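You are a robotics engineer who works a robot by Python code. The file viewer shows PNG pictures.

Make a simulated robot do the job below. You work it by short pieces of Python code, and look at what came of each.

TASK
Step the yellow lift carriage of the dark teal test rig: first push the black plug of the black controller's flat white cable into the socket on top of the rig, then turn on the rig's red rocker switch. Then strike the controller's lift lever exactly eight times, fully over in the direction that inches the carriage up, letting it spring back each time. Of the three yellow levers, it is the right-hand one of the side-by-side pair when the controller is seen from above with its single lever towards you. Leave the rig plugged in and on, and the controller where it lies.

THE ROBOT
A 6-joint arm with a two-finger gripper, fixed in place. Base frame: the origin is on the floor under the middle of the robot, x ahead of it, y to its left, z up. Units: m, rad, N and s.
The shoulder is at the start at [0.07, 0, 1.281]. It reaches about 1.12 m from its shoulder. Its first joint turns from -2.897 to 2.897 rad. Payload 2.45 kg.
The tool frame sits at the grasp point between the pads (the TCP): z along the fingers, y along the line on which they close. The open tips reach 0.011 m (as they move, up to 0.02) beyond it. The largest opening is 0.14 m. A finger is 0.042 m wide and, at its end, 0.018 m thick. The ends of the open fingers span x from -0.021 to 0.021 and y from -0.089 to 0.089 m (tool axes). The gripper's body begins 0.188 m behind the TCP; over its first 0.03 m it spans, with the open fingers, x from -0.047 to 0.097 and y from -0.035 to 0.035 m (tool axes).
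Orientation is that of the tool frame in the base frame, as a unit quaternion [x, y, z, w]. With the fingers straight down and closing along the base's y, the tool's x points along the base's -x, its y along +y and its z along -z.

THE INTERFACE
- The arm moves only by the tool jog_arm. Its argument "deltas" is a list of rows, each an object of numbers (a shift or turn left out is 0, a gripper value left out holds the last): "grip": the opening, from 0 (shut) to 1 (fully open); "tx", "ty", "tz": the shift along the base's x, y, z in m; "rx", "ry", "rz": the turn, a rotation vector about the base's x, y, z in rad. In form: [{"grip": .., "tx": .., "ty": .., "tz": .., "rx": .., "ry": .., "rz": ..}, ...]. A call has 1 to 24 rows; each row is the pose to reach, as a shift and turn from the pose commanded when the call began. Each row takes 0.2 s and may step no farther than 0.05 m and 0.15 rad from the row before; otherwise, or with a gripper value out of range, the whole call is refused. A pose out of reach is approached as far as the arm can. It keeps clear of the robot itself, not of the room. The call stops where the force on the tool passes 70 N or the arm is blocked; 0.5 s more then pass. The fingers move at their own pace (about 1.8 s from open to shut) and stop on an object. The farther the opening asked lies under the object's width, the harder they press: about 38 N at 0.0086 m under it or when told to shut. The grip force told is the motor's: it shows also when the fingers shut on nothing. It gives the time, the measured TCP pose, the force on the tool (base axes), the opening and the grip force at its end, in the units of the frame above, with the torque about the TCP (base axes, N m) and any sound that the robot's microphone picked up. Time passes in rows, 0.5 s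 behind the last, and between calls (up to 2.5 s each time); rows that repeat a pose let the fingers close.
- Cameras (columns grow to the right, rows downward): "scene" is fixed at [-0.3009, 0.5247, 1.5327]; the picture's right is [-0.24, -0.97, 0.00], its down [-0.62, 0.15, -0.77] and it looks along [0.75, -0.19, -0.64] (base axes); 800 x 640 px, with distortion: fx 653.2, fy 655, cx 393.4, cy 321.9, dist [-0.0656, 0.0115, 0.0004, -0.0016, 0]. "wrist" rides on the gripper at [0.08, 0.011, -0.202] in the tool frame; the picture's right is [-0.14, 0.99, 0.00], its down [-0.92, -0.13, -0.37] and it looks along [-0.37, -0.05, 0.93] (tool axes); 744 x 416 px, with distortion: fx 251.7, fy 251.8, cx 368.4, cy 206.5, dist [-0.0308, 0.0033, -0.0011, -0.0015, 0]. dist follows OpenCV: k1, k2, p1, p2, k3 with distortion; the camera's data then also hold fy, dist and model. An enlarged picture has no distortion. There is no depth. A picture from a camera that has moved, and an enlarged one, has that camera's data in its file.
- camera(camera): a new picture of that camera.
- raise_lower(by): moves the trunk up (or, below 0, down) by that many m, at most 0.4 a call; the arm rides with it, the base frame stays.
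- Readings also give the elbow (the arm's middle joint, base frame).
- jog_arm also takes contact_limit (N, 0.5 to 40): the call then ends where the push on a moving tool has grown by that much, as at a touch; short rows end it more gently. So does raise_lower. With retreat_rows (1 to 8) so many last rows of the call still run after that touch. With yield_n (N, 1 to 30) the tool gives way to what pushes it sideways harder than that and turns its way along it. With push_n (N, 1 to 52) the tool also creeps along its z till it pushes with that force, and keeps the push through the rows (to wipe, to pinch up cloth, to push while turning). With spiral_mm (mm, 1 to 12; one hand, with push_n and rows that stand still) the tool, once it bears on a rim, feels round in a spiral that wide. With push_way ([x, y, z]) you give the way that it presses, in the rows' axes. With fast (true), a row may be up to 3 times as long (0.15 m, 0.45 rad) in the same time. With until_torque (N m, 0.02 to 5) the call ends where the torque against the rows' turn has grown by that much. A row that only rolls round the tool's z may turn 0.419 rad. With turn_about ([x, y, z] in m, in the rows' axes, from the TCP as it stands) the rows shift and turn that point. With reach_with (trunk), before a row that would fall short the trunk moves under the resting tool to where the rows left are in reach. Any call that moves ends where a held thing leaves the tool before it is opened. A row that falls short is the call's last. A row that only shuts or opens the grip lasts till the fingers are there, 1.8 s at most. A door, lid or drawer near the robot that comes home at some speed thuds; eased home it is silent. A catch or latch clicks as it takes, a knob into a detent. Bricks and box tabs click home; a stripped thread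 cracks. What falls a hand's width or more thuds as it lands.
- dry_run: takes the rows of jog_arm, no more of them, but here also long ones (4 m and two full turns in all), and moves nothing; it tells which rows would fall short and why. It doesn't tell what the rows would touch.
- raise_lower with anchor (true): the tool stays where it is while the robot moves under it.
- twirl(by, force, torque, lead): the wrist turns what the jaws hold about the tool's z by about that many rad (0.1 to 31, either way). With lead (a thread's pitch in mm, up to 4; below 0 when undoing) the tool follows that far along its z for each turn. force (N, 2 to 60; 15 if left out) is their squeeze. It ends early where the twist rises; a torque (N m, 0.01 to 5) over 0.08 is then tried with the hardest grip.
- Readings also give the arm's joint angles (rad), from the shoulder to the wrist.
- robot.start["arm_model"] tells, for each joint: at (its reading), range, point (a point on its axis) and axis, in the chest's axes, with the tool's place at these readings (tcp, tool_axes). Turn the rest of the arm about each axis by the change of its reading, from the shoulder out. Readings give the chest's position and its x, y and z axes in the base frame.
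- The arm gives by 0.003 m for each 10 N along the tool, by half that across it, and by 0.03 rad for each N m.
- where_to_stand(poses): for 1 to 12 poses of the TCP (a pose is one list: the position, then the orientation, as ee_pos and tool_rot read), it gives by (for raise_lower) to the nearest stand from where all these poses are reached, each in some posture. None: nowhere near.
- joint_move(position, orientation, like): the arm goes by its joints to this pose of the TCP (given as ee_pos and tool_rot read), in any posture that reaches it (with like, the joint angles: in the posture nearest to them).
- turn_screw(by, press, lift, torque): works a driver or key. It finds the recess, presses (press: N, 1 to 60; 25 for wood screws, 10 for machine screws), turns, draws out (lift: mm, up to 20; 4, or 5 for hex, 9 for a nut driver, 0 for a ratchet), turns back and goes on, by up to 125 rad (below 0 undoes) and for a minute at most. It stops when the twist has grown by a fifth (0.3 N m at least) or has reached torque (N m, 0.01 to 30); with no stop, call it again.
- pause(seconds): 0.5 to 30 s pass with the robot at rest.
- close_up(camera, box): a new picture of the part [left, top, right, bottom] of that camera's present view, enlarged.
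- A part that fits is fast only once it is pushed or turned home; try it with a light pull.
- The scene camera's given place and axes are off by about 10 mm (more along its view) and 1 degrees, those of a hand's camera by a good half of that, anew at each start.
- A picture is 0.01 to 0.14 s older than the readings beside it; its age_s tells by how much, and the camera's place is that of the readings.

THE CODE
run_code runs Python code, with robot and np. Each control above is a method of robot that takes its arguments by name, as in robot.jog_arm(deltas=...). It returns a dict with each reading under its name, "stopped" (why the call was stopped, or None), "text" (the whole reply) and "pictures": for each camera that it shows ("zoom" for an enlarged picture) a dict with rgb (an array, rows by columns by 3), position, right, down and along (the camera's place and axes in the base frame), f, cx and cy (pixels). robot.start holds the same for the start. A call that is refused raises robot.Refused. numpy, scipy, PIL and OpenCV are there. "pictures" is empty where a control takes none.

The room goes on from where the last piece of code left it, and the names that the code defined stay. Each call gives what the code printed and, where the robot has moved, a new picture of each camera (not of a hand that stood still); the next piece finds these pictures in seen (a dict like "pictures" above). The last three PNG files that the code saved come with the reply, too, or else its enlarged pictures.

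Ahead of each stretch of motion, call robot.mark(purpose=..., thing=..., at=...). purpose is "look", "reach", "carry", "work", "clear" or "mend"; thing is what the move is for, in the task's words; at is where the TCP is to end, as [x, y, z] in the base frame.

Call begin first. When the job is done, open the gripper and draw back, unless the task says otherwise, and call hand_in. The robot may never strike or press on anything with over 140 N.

Request:
begin()

```text
The code runs in /workdir/runs/start0.
time_s: 0.0
ee_pos: [0.6496, 0.1722, 1.1834]
tool_rot: [0.0, 1.0, 0.0, 0.0]
ft_force: [-0.6, -0.5, 0.1]
ft_torque: [-0.04, -0.01, 0.04]
gripper_width: 0.14
finger_force: 0.0
joint angles: [-0.288, 0.511, 0.0, 1.482, 0.0, 1.15, 0.288]
elbow: [0.298, 0.0692, 1.6245]
trunk travel left (down, up): [-0.091, 0.139]
chest position: [0.0394, 0.0013, 1.2809]
chest axes: [[1.0, -0.0004, 0.0], [0.0004, 1.0, 0.0], [0.0, 0.0, 1.0]]
at 0 s; pictures: scene, wrist
```

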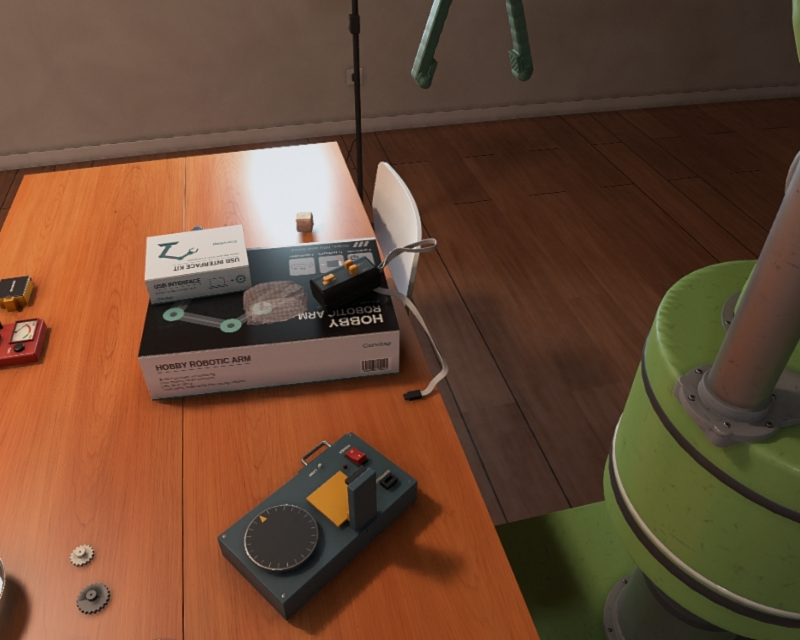

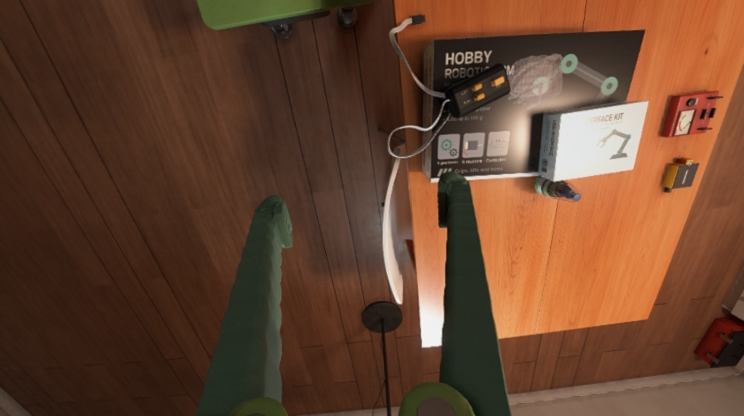

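```python
import json
print({k:v for k,v in robot.start.items() if k not in('pictures',)})
for k,p in robot.start['pictures'].items():
    print(k,{a:b for a,b in p.items() if a!='rgb'})
z1=robot.close_up(camera='scene',box=[290,410,440,530])
z2=robot.close_up(camera='scene',box=[295,220,445,340])
z3=robot.close_up(camera='scene',box=[355,335,485,439])
print(z1['text'])
print({a:b for a,b in z1['pictures']['zoom'].items() if a!='rgb'})
```

```text
{'stopped': None, 'text': 'time_s: 0.0\nee_pos: [0.6496, 0.1722, 1.1834]\ntool_rot: [0.0, 1.0, 0.0, 0.0]\nft_force: [-0.6, -0.5, 0.1]\nft_torque: [-0.04, -0.01, 0.04]\ngripper_width: 0.14\nfinger_force: 0.0\njoint angles: [-0.288, 0.511, 0.0, 1.482, 0.0, 1.15, 0.288]\nelbow: [0.298, 0.0692, 1.6245]\ntrunk travel left (down, up): [-0.091, 0.139]\nchest position: [0.0394, 0.0013, 1.2809]\nchest axes: [[1.0, -0.0004, 0.0], [0.0004, 1.0, 0.0], [0.0, 0.0, 1.0]]', 'time_s': 0.0, 'ee_pos': [0.6496, 0.1722, 1.1834], 'tool_rot': [0.0, 1.0, 0.0, 0.0], 'ft_force': [-0.6, -0.5, 0.1], 'ft_torque': [-0.04, -0.01, 0.04], 'gripper_width': 0.14, 'finger_force': 0.0, 'joint angles': [-0.288, 0.511, 0.0, 1.482, 0.0, 1.15, 0.288], 'elbow': [0.298, 0.0692, 1.6245], 'trunk travel left (down, up)': [-0.091, 0.139], 'chest position': [0.0394, 0.0013, 1.2809], 'chest axes': [[1.0, -0.0004, 0.0], [0.0004, 1.0, 0.0], [0.0, 0.0, 1.0]], 'arm_model': {'at': [-0.28798, 0.51068, 0.0, 1.48144, 0.0, 1.14947, 0.28833], 'range': [[-2.86234, 2.86234], [-1.46608, 2.05949], [0.0, 0.0], [0.03491, 2.56563], [-2.86234, 2.86234], [-2.00713, 2.00713], [-3.00197, 3.00197]], 'point': [[0.03, 0.0, -0.175], [0.03, 0.0, 0.0], [0.0885, 0.0173, 0.1089], [0.2584, 0.0676, 0.3434], [0.3817, 0.1041, 0.3297], [0.6102, 0.1718, 0.2229], [0.6102, 0.1718, 0.1529]], 'axis': [[0.0, 0.0,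 -1.0], [-0.2839, 0.9588, 0.0], [0.0, 0.0, 0.0], [-0.2839, 0.9588, 0.0], [0.875, 0.2591, -0.4088], [-0.284, 0.9588, 0.0], [0.0001, 0.0, -1.0]], 'slides': [False, False, False, False, False, False, False], 'tcp': [0.6102, 0.1718, -0.0971], 'tool_axes': [[-1.0, 0.0005, -0.0001], [0.0005, 1.0, 0.0], [0.0001, 0.0, -1.0]]}}
scene {'position': array([-0.3009,  0.5247,  1.5327]), 'right': array([-0.2413, -0.9704,  0.    ]), 'down': array([-0.6191,  0.154 , -0.7701]), 'along': array([ 0.7473, -0.1858, -0.638 ]), 'f': 653.2, 'cx': 393.4, 'cy': 321.9, 'fy': 655.0, 'dist': array([-0.0656,  0.0115,  0.0004, -0.0016,  0.    ]), 'model': 'radial', 'age_s': 0.031}
wrist {'position': array([0.5697, 0.1824, 1.3866]), 'right': array([1.383e-01, 9.904e-01, 9.000e-04]), 'down': array([ 0.9209, -0.1289,  0.3679]), 'along': array([ 0.3644, -0.05  , -0.9299]), 'f': 251.7, 'cx': 368.4, 'cy': 206.5, 'fy': 251.8, 'dist': array([-0.0308,  0.0033, -0.0011, -0.0015,  0.    ]), 'model': 'radial', 'age_s': 0.028}
5.28 times; it has an f, cx and cy of its own
{'position': array([-0.3009,  0.5247,  1.5327]), 'right': array([-0.2413, -0.9704,  0.    ]), 'down': array([-0.6191,  0.154 , -0.7701]), 'along': array([ 0.7473, -0.1858, -0.638 ]), 'f': 3451.4, 'cx': 550.4, 'cy': -464.9, 'age_s': 0.031}
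at 0 s; pictures: 002_zoom.png, 003_zoom.png, 004_zoom.png
```

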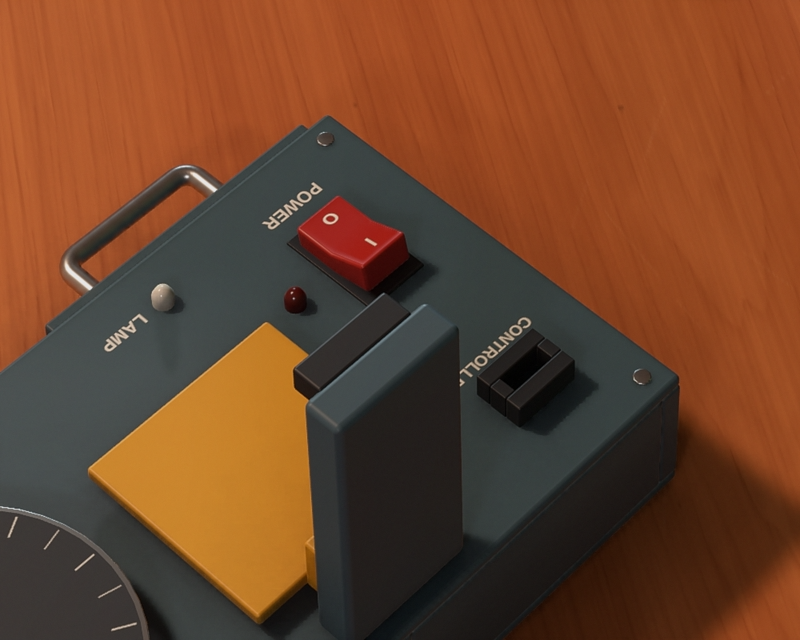

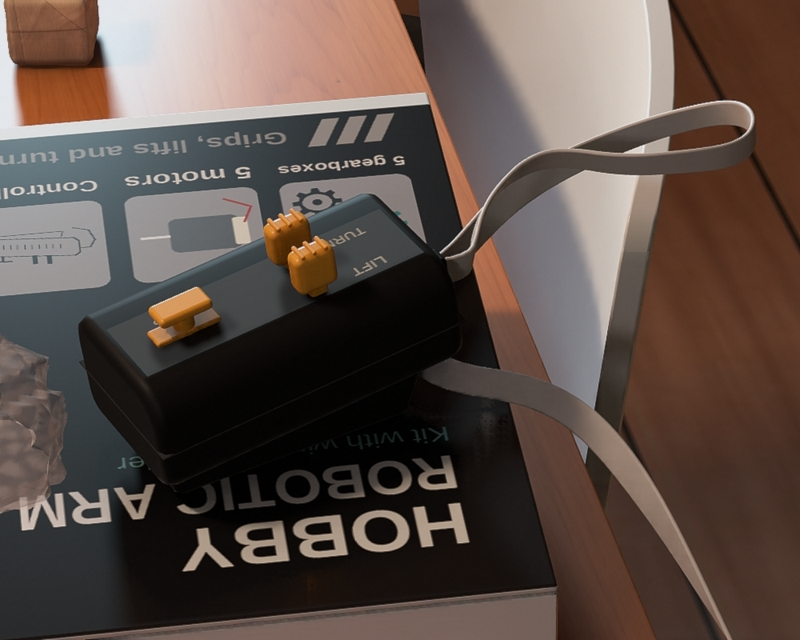

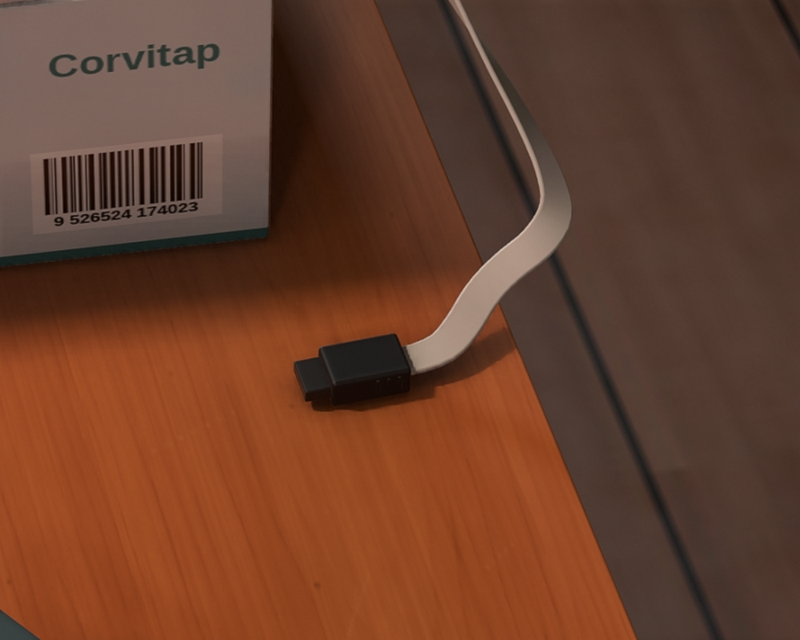

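```python
w1=robot.close_up(camera='wrist',box=[370,0,494,70])
w2=robot.close_up(camera='wrist',box=[415,55,539,125])
w3=robot.close_up(camera='wrist',box=[340,0,680,190])
for w in (w1,w2,w3): print(w['text'],w['pictures']['zoom']['rgb'].shape)
```

```text
5.60 times; it has an f, cx and cy of its own (417, 744, 3)
5.69 times; it has an f, cx and cy of its own (417, 744, 3)
2.06 times; it has an f, cx and cy of its own (417, 744, 3)
at 0 s; pictures: 005_zoom.png, 006_zoom.png, 007_zoom.png
```

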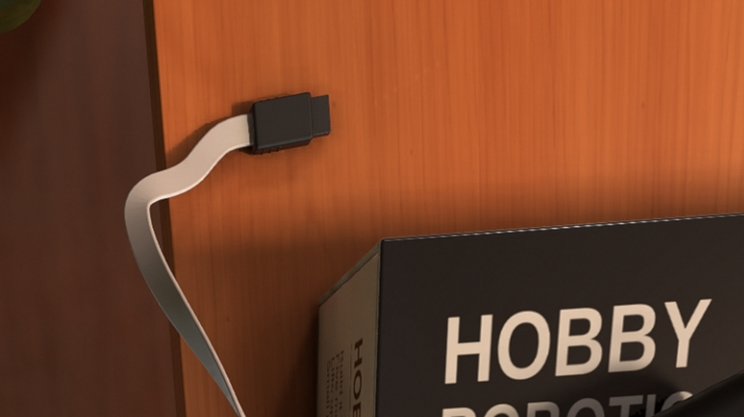

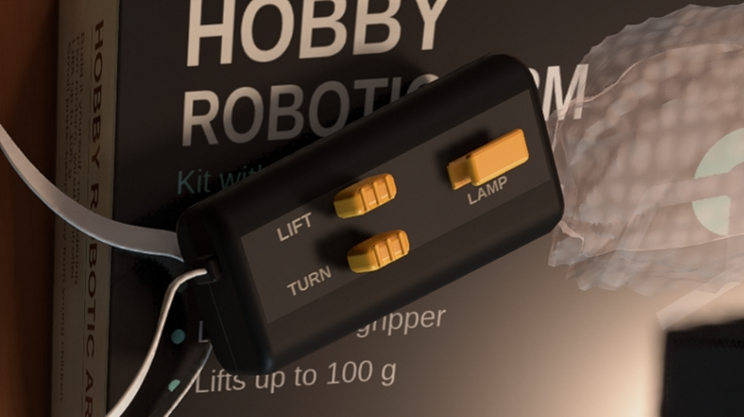

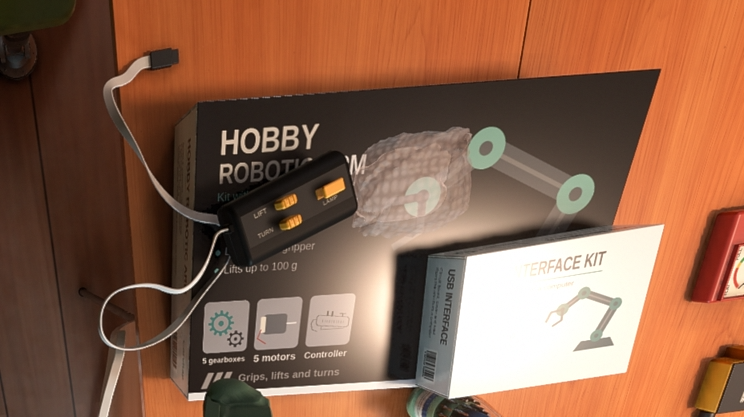

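```python
import cv2
from scipy.spatial.transform import Rotation as Rot
from PIL import Image, ImageDraw
np.set_printoptions(precision=4,suppress=True)
def ray(p,uv):
    if 'dist' in p and p.get('dist') is not None:
        K=np.array([[p['f'],0,p['cx']],[0,p.get('fy',p['f']),p['cy']],[0,0,1]])
        x,y=cv2.undistortPoints(np.array([[uv]],float),K,np.array(p['dist']))[0,0]
    else:
        x=(uv[0]-p['cx'])/p['f'];y=(uv[1]-p['cy'])/p['f']
    d=np.array(p['along'])+x*np.array(p['right'])+y*np.array(p['down'])
    return np.array(p['position']),d/np.linalg.norm(d)
def tri(*obs):
    A=np.zeros((3,3));b=np.zeros(3);rs=[]
    for p,uv in obs:
        o,d=ray(p,uv);M=np.eye(3)-np.outer(d,d);A+=M;b+=M@o;rs.append((o,M))
    X=np.linalg.solve(A,b)
    return X,[round(float(np.linalg.norm(M@(X-o))),4) for o,M in rs]
def onz(p,uv,z):
    o,d=ray(p,uv);return o+d*(z-o[2])/d[2]
def proj(p,X):
    v=np.array(X)-p['position'];z=v@p['along'];x=v@p['right']/z;y=v@p['down']/z
    if p.get('dist') is not None:
        k1,k2,p1,p2,k3=p['dist'];r2=x*x+y*y;k=1+k1*r2+k2*r2*r2
        x,y=x*k+2*p1*x*y+p2*(r2+2*x*x),y*k+p1*(r2+2*y*y)+2*p2*x*y
    return np.array([p['cx']+p['f']*x,p['cy']+p.get('fy',p['f'])*y])
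Z=lambda r:r['pictures']['zoom']
S1,S2,S3,W1,W2,W3=map(Z,(z1,z2,z3,w1,w2,w3))
S0=robot.start['pictures']['scene'];W0=robot.start['pictures']['wrist']
for n,o in dict(boxtop=[(S2,(556,588)),(W1,(383,240))],boxbot=[(S3,(268,237)),(W1,(319,306))],
  pl_far_tip=[(S3,(320,347)),(W1,(312,138))],pl_far_cab=[(S3,(396,334)),(W1,(257,148))],
  pl_near_cab=[(S3,(410,370)),(W1,(254,103))],pl_near_tip=[(S3,(333,384)),(W1,(309,93))],
  t_far=[(S3,(293,361)),(W1,(330,131))],t_near=[(S3,(304,394)),(W1,(328,95))],
  lift=[(S2,(312,247)),(W2,(368,191))],turn=[(S2,(286,221)),(W2,(381,247))],lamp=[(S2,(181,303)),(W2,(500,153))],
  tablecorner=[(S0,(338,142)),(W0,(422,347))],tablecorner2=[(S0,(25,175)),(W0,(648,319))]).items():
    print(n,*tri(*o))
```

```text
boxtop [0.4719 0.3212 0.8525] [0.0016, 0.0016]
boxbot [0.4726 0.3211 0.7555] [0.002, 0.002]
pl_far_tip [0.4203 0.3199 0.7638] [0.0022, 0.0022]
pl_far_cab [0.4204 0.2993 0.7638] [0.0018, 0.0018]
pl_near_cab [0.4066 0.2993 0.7638] [0.0019, 0.0019]
pl_near_tip [0.4065 0.3199 0.7636] [0.0024, 0.0024]
t_far [0.4187 0.3274 0.7619] [0.0026, 0.0026]
t_near [0.4074 0.3274 0.7608] [0.0025, 0.0025]
lift [0.5631 0.3731 0.9233] [0.0039, 0.0039]
turn [0.579  0.3778 0.9229] [0.0043, 0.0043]
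lamp [0.5579 0.4155 0.9132] [0.0036, 0.0036]
tablecorner [1.3421 0.2642 0.7834] [0.0068, 0.0068]
tablecorner2 [1.3865 1.074  0.7596] [0.0161, 0.0161]
at 0 s; pictures: none, as the robot has not moved
```

```python
zt=0.754
def height(p,uvb,uvt,zb):
    B=onz(p,uvb,zb);o,d=ray(p,uvt)
    t=((B-o)[:2]@d[:2])/(d[:2]@d[:2]);return B,o+d*t
print('rig corner',height(S1,(674,478),(679,379),zt))
za=robot.close_up(camera='scene',box=[200,420,430,630]);SA=Z(za)
zb=robot.close_up(camera='scene',box=[335,430,425,502]);SB=Z(zb);print(zb['text'])
zc=robot.close_up(camera='scene',box=[385,370,445,418]);SC=Z(zc);print(zc['text'])
```

```text
rig corner (array([0.2218, 0.3609, 0.754 ]), array([0.2218, 0.3606, 0.7969]))
8.83 times; it has an f, cx and cy of its own
13.30 times; it has an f, cx and cy of its own
at 0 s; pictures: 008_zoom.png, 009_zoom.png, 010_zoom.png
```

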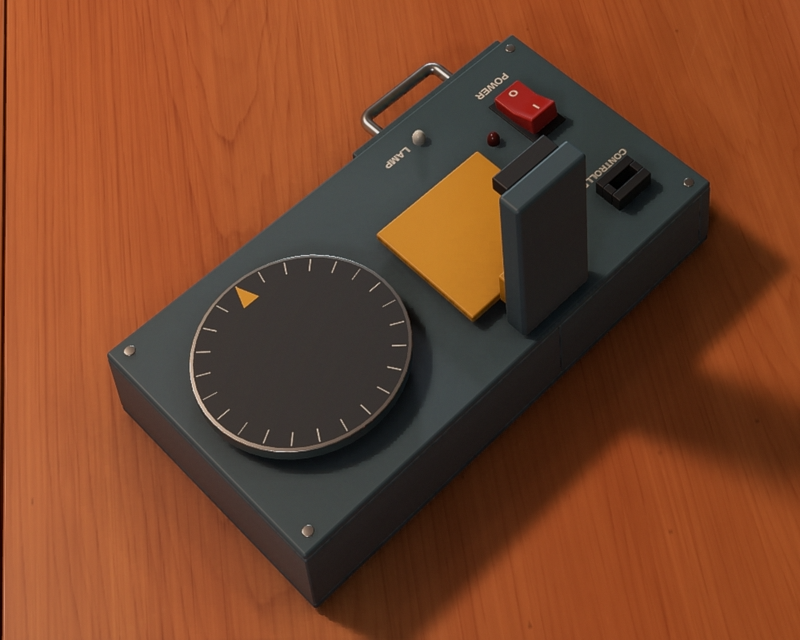

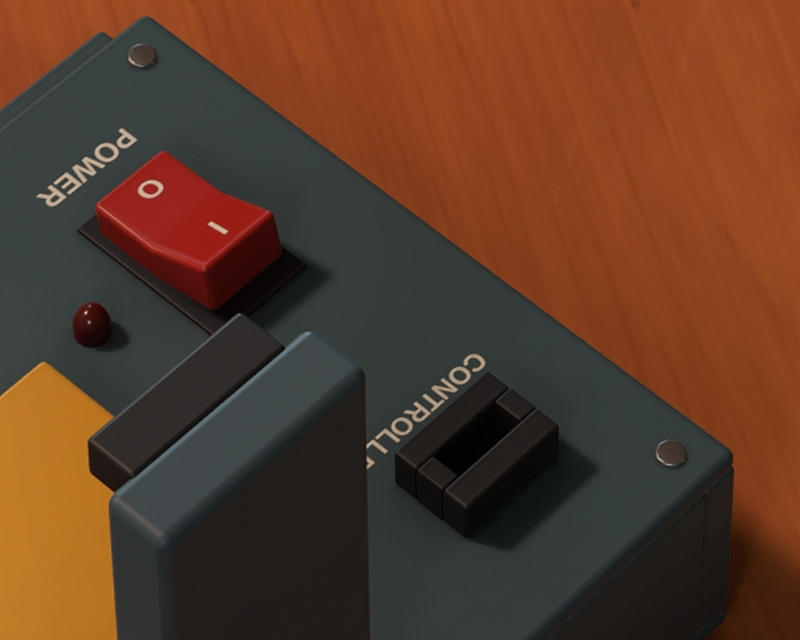

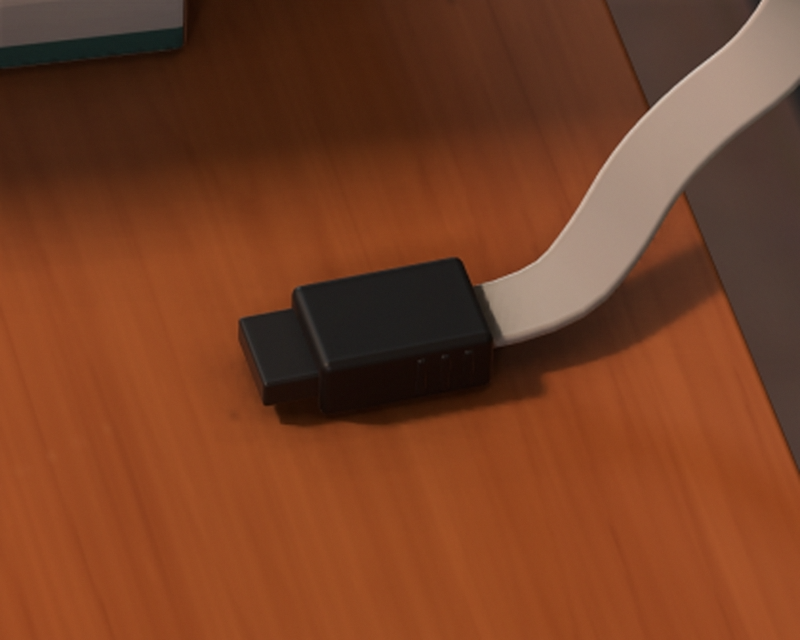

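```python
print('corner2',height(SA,(316,607),(306,556),zt))
zr=0.797
for n,uv in dict(c_sock=(709,182),c_sw=(513,36),c3=(108,354),c4=(306,556)).items(): print(n,onz(SA,uv,zr))
print('socket',height(SB,(466,537),(467,506),zr),height(SB,(396,483),(395,453),zr))
zs=0.805
for n,uv in dict(a=(467,506),b=(395,453),c=(489,371),d=(559,424),h1=(432,456),h2=(496,401),h3=(520,420),h4=(456,474)).items(): print(n,onz(SB,uv,zs))
print('mast',height(SA,(524,335),(516,211),zr),height(SA,(587,278),(585,153),zr))
zm=0.877
for n,uv in dict(a=(163,540),b=(365,370),c=(310,332),d=(110,497),e=(240,314),f=(89,440)).items(): print(n,onz(SB,uv,zm))
print('sw',height(SB,(213,309),(205,265),zr+.001))
for n,uv in dict(a=(77,231),b=(305,264)).items(): print(n,onz(SB,uv,zr+.001))
print('I',onz(SB,(218,228),0.808),'O',onz(SB,(150,189),0.806))
print('carriage',[onz(SA,uv,0.807) for uv in [(478,152),(377,234),(473,316)]])
print('plug',height(SC,(325,417),(328,368),zt))
for uv in [(294,287),(459,257),(492,337),(328,370)]: print(onz(SC,uv,0.763))
for uv in [(239,319),(262,390)]: print(onz(SC,uv,0.761))
print('cable')
for n,o in dict(exit=[(S2,(447,255)),(W2,(205,270))],loop=[(S2,(752,130)),(W3,(102,318))],under=[(S2,(437,372)),(W2,(178,245))],bend=[(S3,(552,222)),(W1,(140,195))]).items(): print(n,*tri(*o))
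```

```text
corner2 (array([0.0916, 0.5604, 0.754 ]), array([0.0917, 0.56  , 0.7954]))
c_sock [0.2226 0.3607 0.797 ]
c_sw [0.3299 0.4309 0.797 ]
c3 [0.1991 0.6312 0.797 ]
c4 [0.0909 0.5599 0.797 ]
socket (array([0.2172, 0.404 , 0.797 ]), array([0.2171, 0.4039, 0.8048])) (array([0.2294, 0.4122, 0.797 ]), array([0.2294, 0.4122, 0.8045]))
a [0.217  0.4039 0.805 ]
b [0.2291 0.4123 0.805 ]
c [0.2405 0.3947 0.805 ]
d [0.2283 0.3866 0.805 ]
h1 [0.2272 0.4069 0.805 ]
h2 [0.2348 0.395  0.805 ]
h3 [0.2304 0.3923 0.805 ]
h4 [0.2231 0.4041 0.805 ]
mast (array([0.1655, 0.4585, 0.797 ]), array([0.1655, 0.4585, 0.8845])) (array([0.1865, 0.4262, 0.797 ]), array([0.1863, 0.4256, 0.8847]))
a [0.1703 0.4572 0.877 ]
b [0.1913 0.4243 0.877 ]
c [0.1996 0.4304 0.877 ]
d [0.1789 0.4629 0.877 ]
e [0.205  0.4393 0.877 ]
f [0.1889 0.4639 0.877 ]
sw (array([0.268 , 0.4329, 0.798 ]), array([0.2681, 0.4338, 0.809 ]))
a [0.2884 0.4509 0.798 ]
b [0.2731 0.4169 0.798 ]
I [0.2756 0.4302 0.808 ] O [0.2874 0.4389 0.806 ]
carriage [array([0.2571, 0.4612, 0.807 ]), array([0.2241, 0.5124, 0.807 ]), array([0.1733, 0.4787, 0.807 ])]
plug (array([0.4083, 0.3215, 0.754 ]), array([0.4082, 0.3213, 0.7626]))
[0.4221 0.3219 0.763 ]
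[0.4221 0.3008 0.763 ]
[0.408  0.3006 0.763 ]
[0.4075 0.3215 0.763 ]
[0.4203 0.3293 0.761 ]
[0.4081 0.3296 0.761 ]
cable
exit [0.5775 0.3294 0.9042] [0.0021, 0.0021]
loop [0.6368 0.2133 0.8962] [0.0002, 0.0002]
under [0.5696 0.3338 0.8644] [0.0034, 0.0034]
bend [0.4331 0.2528 0.7826] [0.0016, 0.0016]
at 0 s; pictures: none, as the robot has not moved
```

```python
f1=robot.close_up(camera='scene',box=[400,0,550,110]);F1=Z(f1)
f2=robot.close_up(camera='wrist',box=[220,150,500,306]);F2=Z(f2)
f3=robot.close_up(camera='scene',box=[350,220,470,410]);F3=Z(f3)
```

```text
at 0 s; pictures: 011_zoom.png, 012_zoom.png, 013_zoom.png
```

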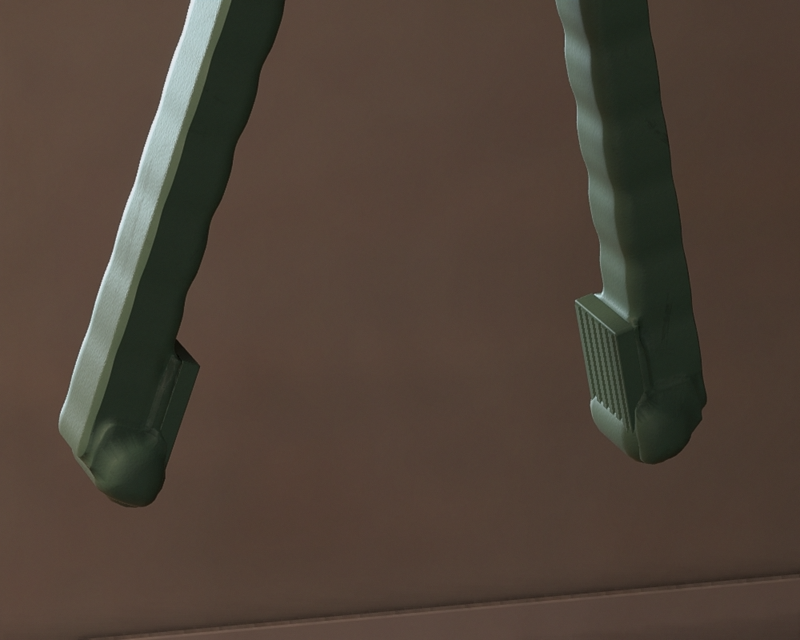

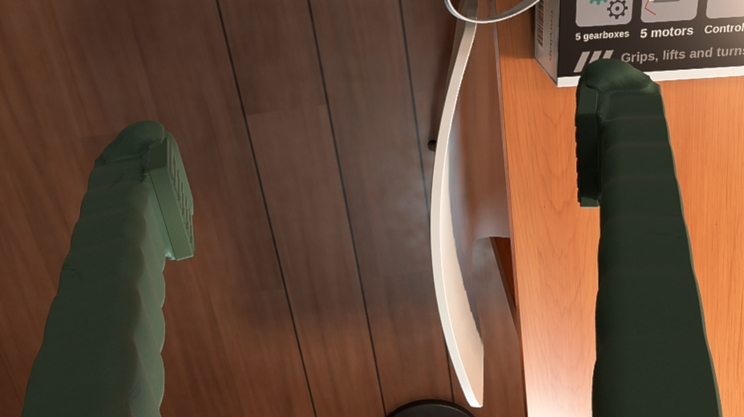

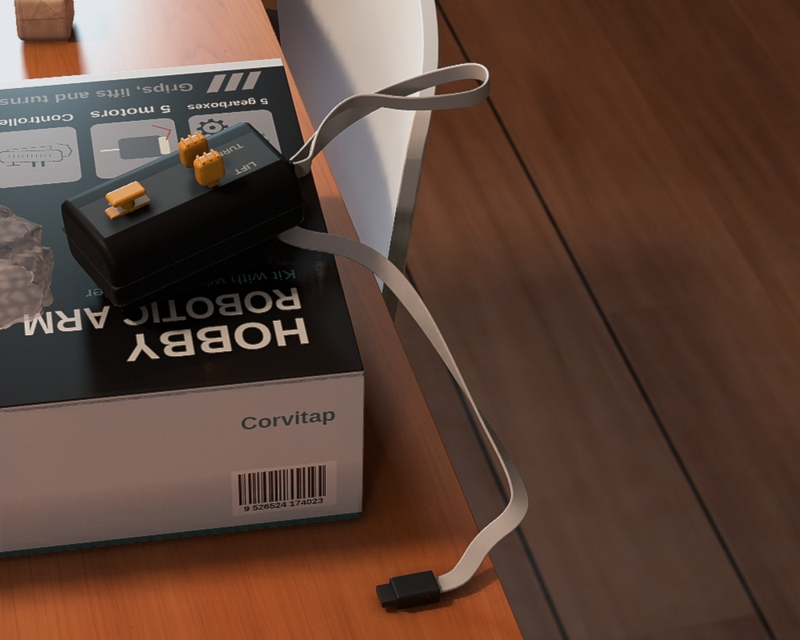

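```python
tcp0=np.array(robot.start['ee_pos'])
for o in ([(F1,(576,300)),(F2,(193,256))],[(F1,(617,337)),(F2,(167,137))],[(F1,(199,366)),(F2,(579,93))]):
    X,e=tri(*o);print(X-tcp0,e)
def onx(p,uv,x):
    o,d=ray(p,uv);return o+d*(x-o[0])/d[0]
for uv in [(135,506),(650,463),(60,428),(706,403),(165,470),(199,366),(617,337),(632,428),(640,458)]: print(uv,onx(F1,uv,0.6496-0.019)-tcp0)
for uv in [(576,300),(592,400),(600,432)]: print(uv,onx(F1,uv,0.6496+0.019)-tcp0)
AM=robot.start['arm_model'];chest0=np.array(robot.start['chest position'])
def fk(q,chest=chest0,pts=False):
    T=np.eye(4);P=[]
    for i in range(7):
        a=np.array(AM['axis'][i]);p=np.array(AM['point'][i])
        P.append(T[:3,:3]@p+T[:3,3]+chest)
        if np.linalg.norm(a)<.5: continue
        R=Rot.from_rotvec(a/np.linalg.norm(a)*(q[i]-AM['at'][i])).as_matrix()
        M=np.eye(4);M[:3,:3]=R;M[:3,3]=p-R@p;T=T@M
    pos=T[:3,:3]@np.array(AM['tcp'])+T[:3,3]+chest;R=T[:3,:3]@np.array(AM['tool_axes']).T
    return (pos,R,np.array(P)) if pts else (pos,R)
from scipy.optimize import least_squares
idx=[0,1,3,4,5,6];lo=np.array(AM['range'])[idx,0];hi=np.array(AM['range'])[idx,1]
def ik(p,R,q0,chest=chest0):
    def f(x):
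        q=np.zeros(7);q[idx]=x;pp,RR=fk(q,chest);return np.r_[pp-p,0.3*Rot.from_matrix(RR@R.T).as_rotvec()]
    s=least_squares(f,np.clip(np.array(q0)[idx],lo+1e-4,hi-1e-4),bounds=(lo,hi));q=np.zeros(7);q[idx]=s.x
    return q,np.linalg.norm(s.fun)
def Rz(d): return Rot.from_euler('z',d,degrees=True).as_matrix()
def Rx(d): return Rot.from_euler('x',d,degrees=True).as_matrix()
def frame(z,x):
    z=np.array(z,float);z/=np.linalg.norm(z);x=np.array(x,float);x-=z*(x@z);x/=np.linalg.norm(x);return np.c_[x,np.cross(z,x),z]
q0=np.array(robot.start['joint angles'])
for th in (40,50,60,70):
  for s in (1,-1):
    t=np.radians(th);Rg=frame([0,np.sin(t),-np.cos(t)],[0,0,s])
    q,e=ik(np.array([0.414,0.30,0.78]),Rg,q0);print(th,s,'grasp',q,round(e,4))
    for yaw in (-57,123):
        Ri=Rz(yaw)@Rx(-90)@Rg
        q2,e=ik(np.array([0.229,0.40,0.83]),Ri,q);print('    ins',yaw,q2,round(e,4),Ri[:,2],Ri[:,0])
```

```text
[ 0.0097 -0.0659  0.0353] [0.0044, 0.0044]
[-0.0278 -0.0633  0.0361] [0.0043, 0.0043]
[-0.0231  0.0532  0.0361] [0.0014, 0.0014]
(135, 506) [-0.019   0.0707 -0.0022]
(650, 463) [-0.019  -0.0871 -0.0033]
(60, 428) [-0.019   0.0933  0.0216]
(706, 403) [-0.019  -0.1024  0.0128]
(165, 470) [-0.019   0.0621  0.0073]
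(199, 366) [-0.019   0.0533  0.0354]
(617, 337) [-0.019  -0.0718  0.0338]
(632, 428) [-0.019  -0.08    0.0074]
(640, 458) [-0.019  -0.0837 -0.0016]
(576, 300) [ 0.019  -0.0747  0.0327]
(592, 400) [ 0.019  -0.0834  0.003 ]
(600, 432) [ 0.019  -0.0873 -0.0069]
40 1 grasp [-0.2637  1.1631  0.      2.1886  2.0513  0.7751 -0.2918] 0.0
    ins -57 [-1.164   1.0934  0.      1.7165  2.8623 -0.8767  0.6166] 0.2271 [-0.6425 -0.4172 -0.6428] [ 0.5391  0.3501 -0.766 ]
    ins 123 [-1.7425  1.1893  0.      2.4048  0.9061 -1.1081  0.4654] 0.0 [ 0.6425  0.4172 -0.6428] [-0.5391 -0.3501 -0.766 ]
40 -1 grasp [-0.2639  1.1631  0.      2.1884 -1.0903 -0.7751 -0.2915] 0.0
    ins -57 [-0.9695  1.3231  0.      1.2769  0.3036  1.3837  0.2025] 0.0 [-0.6425 -0.4172 -0.6428] [-0.5391 -0.3501  0.766 ]
    ins 123 [-1.743   1.1894  0.      2.4047 -2.2352  1.1078  0.4658] 0.0 [ 0.6425  0.4172 -0.6428] [0.5391 0.3501 0.766 ]
50 1 grasp [-0.1543  1.2672  0.      2.1351  1.9243  0.9387 -0.3211] 0.0
    ins -57 [-0.9027  1.1331  0.      1.6665  0.4366  0.9781  3.002 ] 0.0735 [-0.5391 -0.3501 -0.766 ] [ 0.6425  0.4172 -0.6428]
    ins 123 [-1.6158  1.0602  0.      2.4354  0.7707 -0.9201  0.3847] 0.0 [ 0.5391  0.3501 -0.766 ] [-0.6425 -0.4172 -0.6428]
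50 -1 grasp [-0.1545  1.2671  0.      2.1349 -1.2173 -0.9388 -0.3209] 0.0
    ins -57 [-0.9943  1.1859  0.      1.489   0.2918  1.1377  0.2028] 0.0 [-0.5391 -0.3501 -0.766 ] [-0.6425 -0.4172  0.6428]
    ins 123 [-1.6163  1.0603  0.      2.4354 -2.3706  0.9199  0.3851] 0.0 [ 0.5391  0.3501 -0.766 ] [0.6425 0.4172 0.6428]
60 1 grasp [-0.0626  1.3823  0.      2.048   1.7918  1.0883 -0.3265] 0.0
    ins -57 [-0.938   1.0296  0.      1.8384  0.4861  0.7379  3.002 ] 0.0622 [-0.4193 -0.2723 -0.866 ] [ 0.7263  0.4717 -0.5   ]
    ins 123 [-1.4894  0.9505  0.      2.4227  0.6735 -0.6876  0.29  ] 0.0 [ 0.4193  0.2723 -0.866 ] [-0.7263 -0.4717 -0.5   ]
60 -1 grasp [-0.0628  1.3822  0.      2.0479 -1.3497 -1.0884 -0.3263] 0.0
    ins -57 [-1.027   1.0674  0.      1.6813  0.2837  0.8922  0.216 ] 0.0 [-0.4193 -0.2723 -0.866 ] [-0.7263 -0.4717  0.5   ]
    ins 123 [-1.4899  0.9506  0.      2.4228 -2.468   0.6875  0.2904] 0.0 [ 0.4193  0.2723 -0.866 ] [0.7263 0.4717 0.5   ]
70 1 grasp [ 0.0057  1.5044  0.      1.9319  1.6706  1.2356 -0.3126] 0.0
    ins -57 [-1.2291  0.9036  0.      2.0755  2.8623 -0.3071  0.8995] 0.1012 [-0.2868 -0.1863 -0.9397] [ 0.7881  0.5118 -0.342 ]
    ins 123 [-1.3734  0.875   0.      2.3683  0.634  -0.4261  0.1762] 0.0 [ 0.2868  0.1863 -0.9397] [-0.7881 -0.5118 -0.342 ]
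70 -1 grasp [ 0.0055  1.5043  0.      1.9318 -1.4708 -1.2358 -0.3125] 0.0
    ins -57 [-1.0691  0.9691  0.      1.8573  0.2731  0.6436  0.2471] 0.0 [-0.2868 -0.1863 -0.9397] [-0.7881 -0.5118  0.342 ]
    ins 123 [-1.3738  0.875   0.      2.3685 -2.5077  0.4261  0.1767] 0.0 [ 0.2868  0.1863 -0.9397] [0.7881 0.5118 0.342 ]
at 0 s; pictures: none, as the robot has not moved
```

```python
from scipy.spatial.transform import Slerp
CMD={'p':tcp0.copy(),'R':Rot.from_quat(robot.start['tool_rot']).as_matrix(),'g':1.0}
LAST=robot.start
def quat(R): return Rot.from_matrix(R).as_quat().tolist()
def torows(poses):
    rows=[]
    for p,R,g in poses:
        d=np.array(p)-CMD['p'];r=Rot.from_matrix(R@CMD['R'].T).as_rotvec()
        row=dict(tx=float(d[0]),ty=float(d[1]),tz=float(d[2]),rx=float(r[0]),ry=float(r[1]),rz=float(r[2]))
        if g is not None: row['grip']=float(g)
        rows.append(row)
    return rows
def ease(n,ramp=0.3):
    t=(np.arange(n)+.5)/n;v=np.minimum(1,np.minimum(t,1-t)/ramp);v=np.sin(v*np.pi/2);return np.cumsum(v)/v.sum()
def bez(P,s):
    P=[np.array(p,float) for p in P]
    while len(P)>1: P=[a*(1-s)+b*s for a,b in zip(P[:-1],P[1:])]
    return P[0]
def steps(poses):
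    pp=[(CMD['p'],CMD['R'],0)]+poses
    return max(np.linalg.norm(b[0]-a[0]) for a,b in zip(pp,pp[1:])),max(Rot.from_matrix(b[1]@a[1].T).magnitude() for a,b in zip(pp,pp[1:]))
def path(p,R=None,g=None,via=(),vmax=0.04,wmax=0.13,nmin=2):
    R=CMD['R'] if R is None else R
    sl=Slerp([0,1],Rot.from_matrix([CMD['R'],R]))
    for n in range(nmin,80):
        poses=[(bez([CMD['p'],*via,p],s),sl(min(s,1)).as_matrix(),g) for s in ease(n)]
        a,b=steps(poses)
        if a<=vmax and b<=wmax: return poses
def show(r):
    print({k:r.get(k) for k in('stopped','time_s','ee_pos','tool_rot','ft_force','ft_torque','gripper_width','finger_force','joint angles','chest position')})
    known=('time_s','ee_pos','tool_rot','ft_force','ft_torque','gripper_width','finger_force','joint angles','elbow','trunk travel','chest ')
    ex=[l for l in r['text'].split('\n') if not l.startswith(known)]
    if ex: print('   >>',ex)
def sync(r):
    global LAST;LAST=r
    CMD['p']=np.array(r['ee_pos']);CMD['R']=Rot.from_quat(r['tool_rot']).as_matrix()
def run(poses,**kw):
    global LAST
    r=robot.jog_arm(deltas=torows(poses),**kw);LAST=r;show(r)
    if r['stopped'] or 'push_n' in kw or 'yield_n' in kw: sync(r)
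    else: CMD['p']=np.array(poses[-1][0]);CMD['R']=poses[-1][1]
    return r
def Rgrasp(th): t=np.radians(th);return frame([0,np.sin(t),-np.cos(t)],[0,0,1])
Rg=Rgrasp(50);Ri=Rz(123)@Rx(-90)@Rg
P1=path([0.414,0.300,0.85],Rg,0.28,via=[[0.43,0.28,1.05]]);print(len(P1),steps(P1))
print(robot.dry_run(deltas=torows(P1))['text'])
print(robot.where_to_stand(poses=[[0.414,0.305,0.778]+quat(Rg),[0.22,0.395,0.87]+quat(Ri),[0.22,0.395,0.82]+quat(Ri)])['text'])
print(robot.where_to_stand(poses=[[0.22,0.395,0.82]+quat(Ri)])['text'])
```

```text
18 (np.float64(0.03437268328163738), 0.12415020227863263)
every row is in reach
by: None
by: None
at 0 s; pictures: scene, wrist
```

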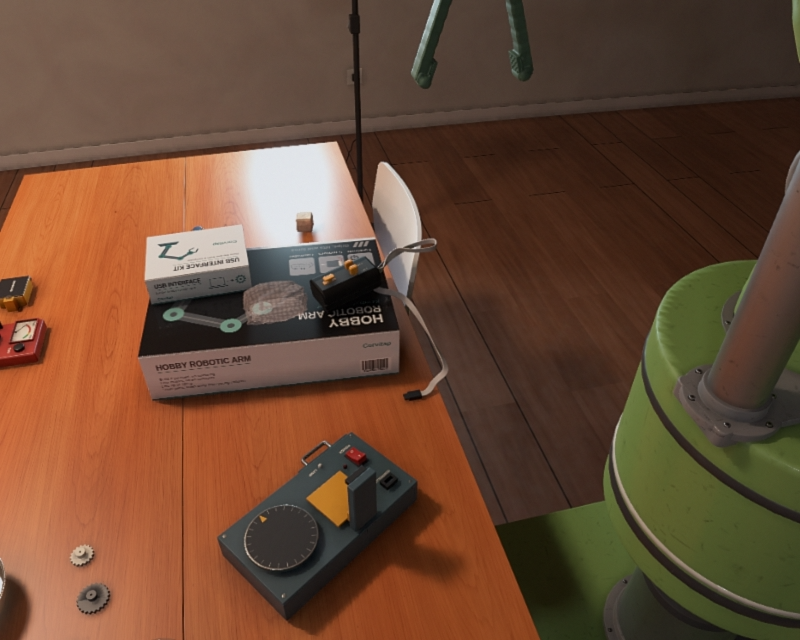

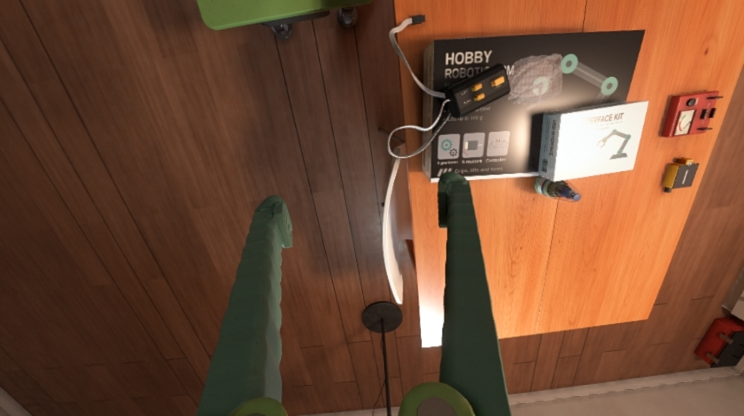

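```python
for th in (45,50,55,60,65,70,75):
  for s in (1,-1):
    t=np.radians(th);Rg=frame([0,np.sin(t),-np.cos(t)],[0,0,s])
    out=[robot.where_to_stand(poses=[[0.414,0.305,0.778]+quat(Rg)])['text']]
    for yaw in (-57,123):
        Ri=Rz(yaw)@Rx(-90)@Rg
        p=np.array([0.229,0.40,0.82])+Rz(yaw)@np.array([0,0.02,0])
        out.append((yaw,robot.where_to_stand(poses=[p.tolist()+quat(Ri),(p+[0,0,.05]).tolist()+quat(Ri)])['text']))
    print(th,s,out)
```

```text
45 1 ['by: 0.0', (-57, 'by: 0.0'), (123, 'by: None')]
45 -1 ['by: 0.0', (-57, 'by: 0.0'), (123, 'by: None')]
50 1 ['by: 0.0', (-57, 'by: 0.0'), (123, 'by: None')]
50 -1 ['by: 0.0', (-57, 'by: 0.0'), (123, 'by: None')]
55 1 ['by: 0.0', (-57, 'by: 0.0'), (123, 'by: None')]
55 -1 ['by: 0.0', (-57, 'by: 0.0'), (123, 'by: None')]
60 1 ['by: 0.0', (-57, 'by: 0.0'), (123, 'by: None')]
60 -1 ['by: 0.0', (-57, 'by: 0.0'), (123, 'by: None')]
65 1 ['by: 0.0', (-57, 'by: 0.0'), (123, 'by: 0.0')]
65 -1 ['by: 0.0', (-57, 'by: 0.0'), (123, 'by: 0.0')]
70 1 ['by: 0.0', (-57, 'by: 0.0'), (123, 'by: 0.0')]
70 -1 ['by: 0.0', (-57, 'by: 0.0'), (123, 'by: 0.0')]
75 1 ['by: 0.0', (-57, 'by: 0.0'), (123, 'by: 0.0')]
75 -1 ['by: 0.0', (-57, 'by: 0.0'), (123, 'by: 0.0')]
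at 0 s; pictures: scene, wrist
```

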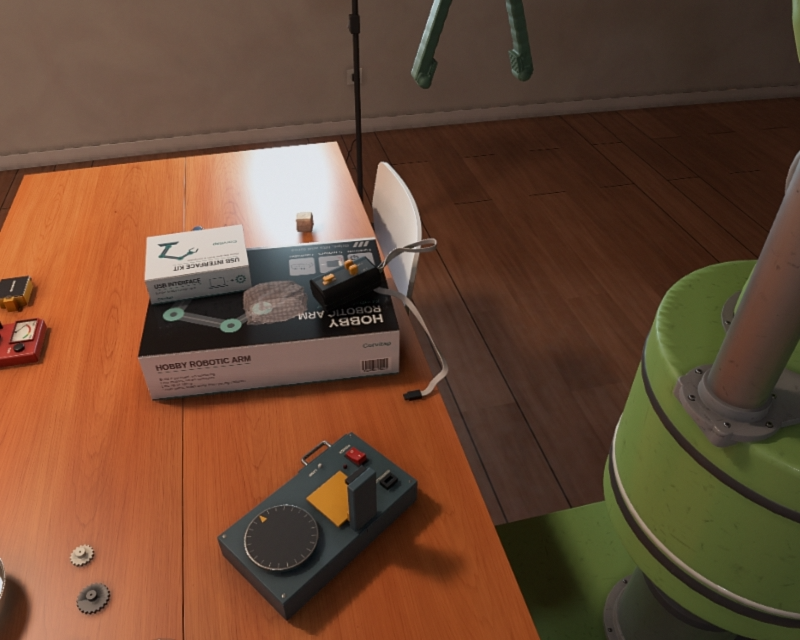

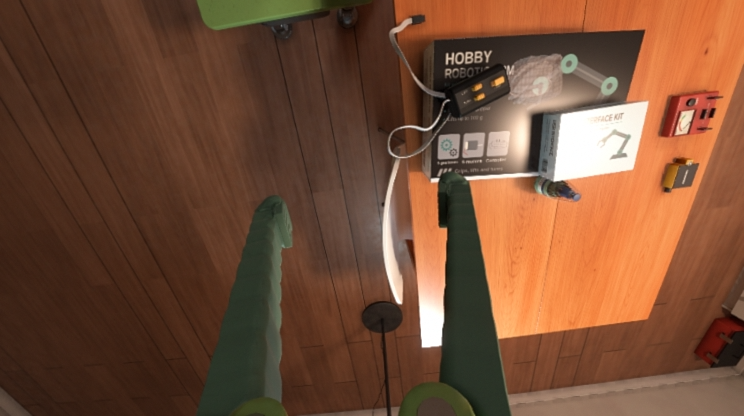

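```python
def densify(P,n=30):
    P=np.array(P,float);return np.vstack([np.linspace(a,b,n,endpoint=False) for a,b in zip(P[:-1],P[1:])]+[P[-1:]])
cs=[(441,583),(460,574),(472,555),(487,537),(505,521),(518,501),(514,478),(497,447),(478,412),(459,380),(437,342),(412,305),(385,268),(350,249),(315,242),(287,237)]
cw=densify([(150,61),(138,64),(125,78),(110,86),(108,97),(116,118),(130,142),(143,165),(156,188),(175,206),(197,217),(218,220)],12)
for uv in cs:
    o,d=ray(F3,uv);L=[]
    for w in cw:
        o2,d2=ray(W3,w);n=np.cross(d,d2);n/=np.linalg.norm(n);L.append((o2-o)@n)
    L=np.array(L)
    if uv==cs[0]: off=L[0];print('off',off)
    k=np.where(np.diff(np.sign(L-off-1e-9))!=0)[0]
    print(uv,[(cw[i].round(0),tri((F3,uv),(W3,cw[i]))[0]) for i in k])
print('edge',onz(S3,(376,0),.755),onz(S3,(635,638),.755),onz(W1,(153,0),.755),onz(W1,(183,415),.755))
w4=robot.close_up(camera='wrist',box=[372,10,452,55]);W4=Z(w4)
s4=robot.close_up(camera='scene',box=[385,335,465,410]);S4=Z(s4)
f4=robot.close_up(camera='scene',box=[495,40,545,85]);F4=Z(f4)
```

```text
off -0.001982028277333255
(441, 583) [(array([129., 140.]), array([0.4699, 0.2792, 0.7005]))]
(460, 574) [(array([141.,  63.]), array([0.4145, 0.2878, 0.7644])), (array([123., 130.]), array([0.4613, 0.2718, 0.714 ]))]
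(472, 555) [(array([136.,  66.]), array([0.4182, 0.2811, 0.7722])), (array([120., 124.]), array([0.4578, 0.2667, 0.73  ]))]
(487, 537) [(array([127.,  76.]), array([0.4254, 0.2715, 0.7753])), (array([115., 116.]), array([0.4529, 0.2609, 0.7462]))]
(505, 521) [(array([118.,  82.]), array([0.4302, 0.261 , 0.7792])), (array([111., 104.]), array([0.4448, 0.255 , 0.7639]))]
(518, 501) [(array([111.,  85.]), array([0.434 , 0.2537, 0.7875])), (array([110.,  89.]), array([0.4362, 0.2524, 0.7851]))]
(514, 478) [(array([115.,  83.]), array([0.4361, 0.2557, 0.8014])), (array([109., 100.]), array([0.447 , 0.2509, 0.7903]))]
(497, 447) [(array([127.,  76.]), array([0.4368, 0.2648, 0.823 ])), (array([116., 118.]), array([0.4637, 0.255 , 0.7971]))]
(478, 412) [(array([144.,  62.]), array([0.4354, 0.276 , 0.849 ])), (array([124., 132.]), array([0.4785, 0.2606, 0.8086]))]
(459, 380) [(array([133., 148.]), array([0.4941, 0.2665, 0.8179]))]
(437, 342) [(array([143., 165.]), array([0.5113, 0.273 , 0.8298]))]
(412, 305) [(array([155., 186.]), array([0.5313, 0.2809, 0.8396]))]
(385, 268) [(array([170., 202.]), array([0.547 , 0.2914, 0.8534]))]
(350, 249) [(array([188., 212.]), array([0.5588, 0.3062, 0.8592]))]
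(315, 242) [(array([208., 218.]), array([0.5663, 0.323 , 0.8613]))]
(287, 237) []
edge [0.564  0.2666 0.755 ] [0.3129 0.2691 0.755 ] [0.3679 0.2653 0.755 ] [0.5016 0.2638 0.755 ]
at 0 s; pictures: 061_zoom.png, 062_zoom.png, 063_zoom.png
```

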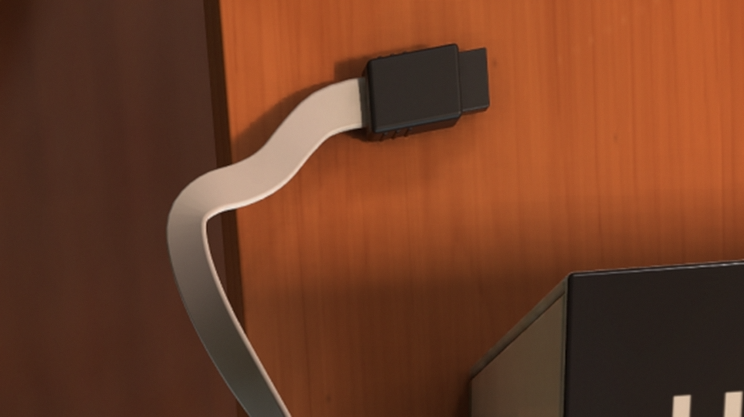

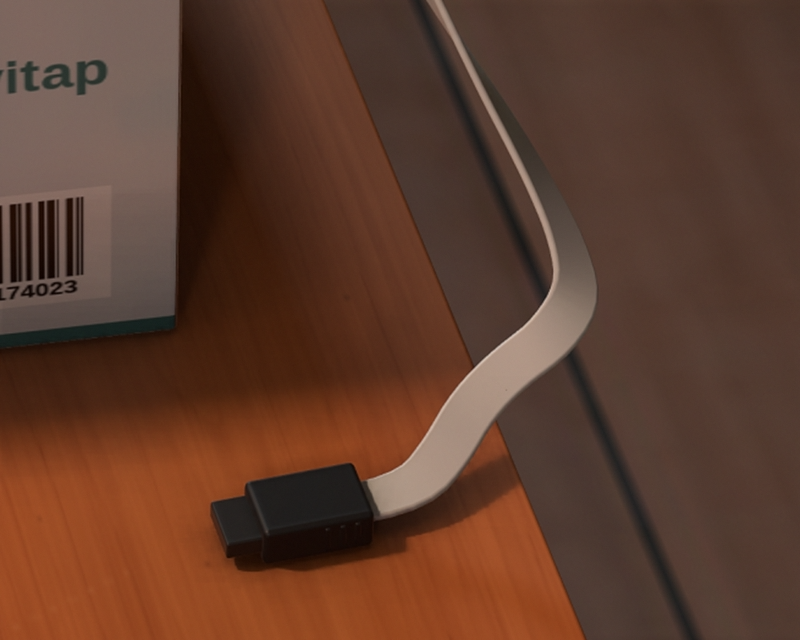

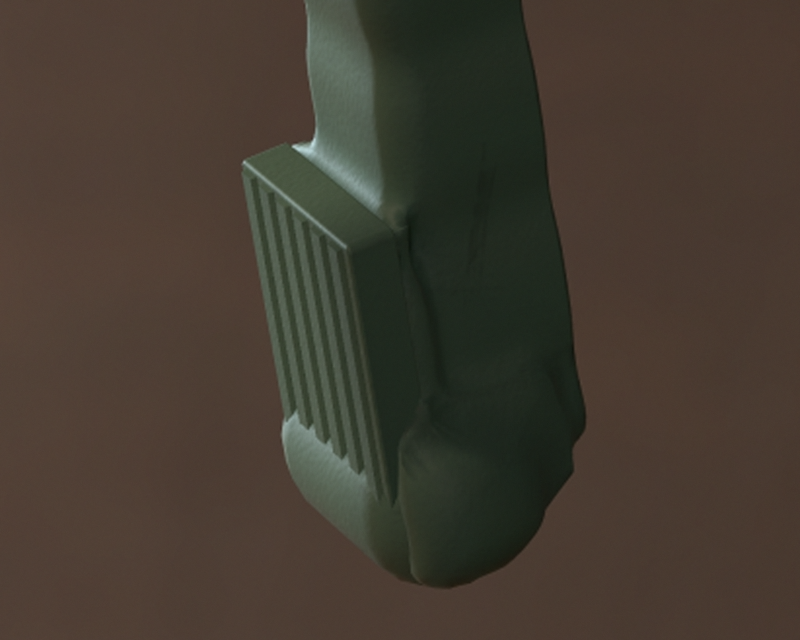

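```python
for th in (62,64,66):
    Rg=Rgrasp(th);Ri=Rz(123)@Rx(-90)@Rg
    p=np.array([0.229,0.40,0.82])+Rz(123)@np.array([0,0.02,0])
    print(th,[robot.where_to_stand(poses=[(p+d).tolist()+quat(Ri)])['text'] for d in ([0,0,0],[0,0,.04],[0,0,.1],[-.01,0,0],[0,-.01,0],[0,.01,0],[0.01,0,0])])
Rg=Rgrasp(65);Ri=Rz(123)@Rx(-90)@Rg
qa,e=ik(np.array([0.40,0.30,0.86]),Rg,[-0.02,1.46,0,1.97,1.71,1.19,-0.32]);qb,e2=ik(p+[0,0,.08],Ri,[-1.41,.9,0,2.39,.64,-.5,.21]);print(qa,qb,e,e2)
PP=[]
for s in ease(19):
    pp,RR=fk(qa+(qb-qa)*s);PP.append((pp,RR,None));print(pp,RR[:,2],'plug',RR@Rg.T@[0,1,0],round(np.linalg.norm(pp-[0.57,0.334,0.864]),3))
pre=path([0.414,0.305,0.78],Rg,None,via=[[0.43,0.28,1.05]])
print(robot.dry_run(deltas=torows([pre[6],pre[12],pre[-1],(np.array([0.40,0.30,0.86]),Rg,None)]+PP+[(p,Ri,None)]))['text'])
```

```text
62 ['by: None', 'by: None', 'by: None', 'by: None', 'by: None', 'by: None', 'by: 0.0']
64 ['by: 0.0', 'by: 0.0', 'by: 0.0', 'by: None', 'by: 0.0', 'by: 0.0', 'by: 0.0']
66 ['by: 0.0', 'by: 0.0', 'by: 0.0', 'by: 0.0', 'by: 0.0', 'by: 0.0', 'by: 0.0']
[-0.0263  1.2511  0.      2.1948  1.7341  1.1635 -0.3322] [-1.4774  0.6919  0.      2.5036  0.8179 -0.4716  0.0927] 1.461415541523388e-09 2.2476054566713204e-15
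[0.3928 0.3027 0.8585] [-0.0233  0.901  -0.4332] plug [-0.0242  0.9996 -0.0117] 0.18
[0.3719 0.3095 0.8543] [-0.0896  0.8813 -0.464 ] plug [-0.0948  0.9944 -0.0462] 0.2
[0.3397 0.3163 0.8477] [-0.1879  0.838  -0.5124] plug [-0.2041  0.9737 -0.1016] 0.232
[0.3008 0.3187 0.8395] [-0.2995  0.7622 -0.5738] plug [-0.3376  0.925  -0.1745] 0.271
[0.2613 0.3139 0.8307] [-0.4016  0.6527 -0.6424] plug [-0.4745  0.8411 -0.2595] 0.311
[0.2276 0.3023 0.8224] [-0.4735  0.5194 -0.7114] plug [-0.5924  0.7257 -0.3499] 0.346
[0.2031 0.2867 0.8155] [-0.5056  0.3776 -0.7758] plug [-0.6772  0.5899 -0.4398] 0.373
[0.1883 0.2701 0.8104] [-0.4972  0.2383 -0.8343] plug [-0.7245  0.4431 -0.528 ] 0.391
[0.1827 0.2554 0.8074] [-0.4508  0.1119 -0.8856] plug [-0.7327  0.2953 -0.6131] 0.399
[0.1848 0.2453 0.807 ] [-0.3714  0.0077 -0.9285] plug [-0.7032  0.1565 -0.6936] 0.399
[0.1928 0.242  0.8094] [-0.2663 -0.0664 -0.9616] plug [-0.6395  0.0363 -0.7679] 0.392
[0.2041 0.247  0.8152] [-0.1446 -0.105  -0.9839] plug [-0.5481 -0.0572 -0.8345] 0.379
[0.2159 0.2609 0.8245] [-0.0166 -0.1052 -0.9943] plug [-0.437  -0.1177 -0.8917] 0.364
[0.225  0.2837 0.8376] [ 0.1069 -0.067  -0.992 ] plug [-0.3161 -0.1414 -0.9381] 0.35
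[0.2289 0.3125 0.8538] [ 0.2108  0.0021 -0.9775] plug [-0.2017 -0.1289 -0.9709] 0.342
[0.2266 0.3421 0.8708] [ 0.2845  0.0846 -0.9549] plug [-0.1094 -0.0915 -0.9898] 0.344
[0.2206 0.3671 0.8859] [ 0.3281  0.16   -0.931 ] plug [-0.0462 -0.047  -0.9978] 0.352
[0.2147 0.3834 0.8963] [ 0.3487  0.2119 -0.913 ] plug [-0.011  -0.0127 -0.9999] 0.36
[0.2122 0.3891 0.9   ] [ 0.3544  0.2302 -0.9063] plug [-0. -0. -1.] 0.364
every row is in reach
at 0 s; pictures: scene, wrist
```

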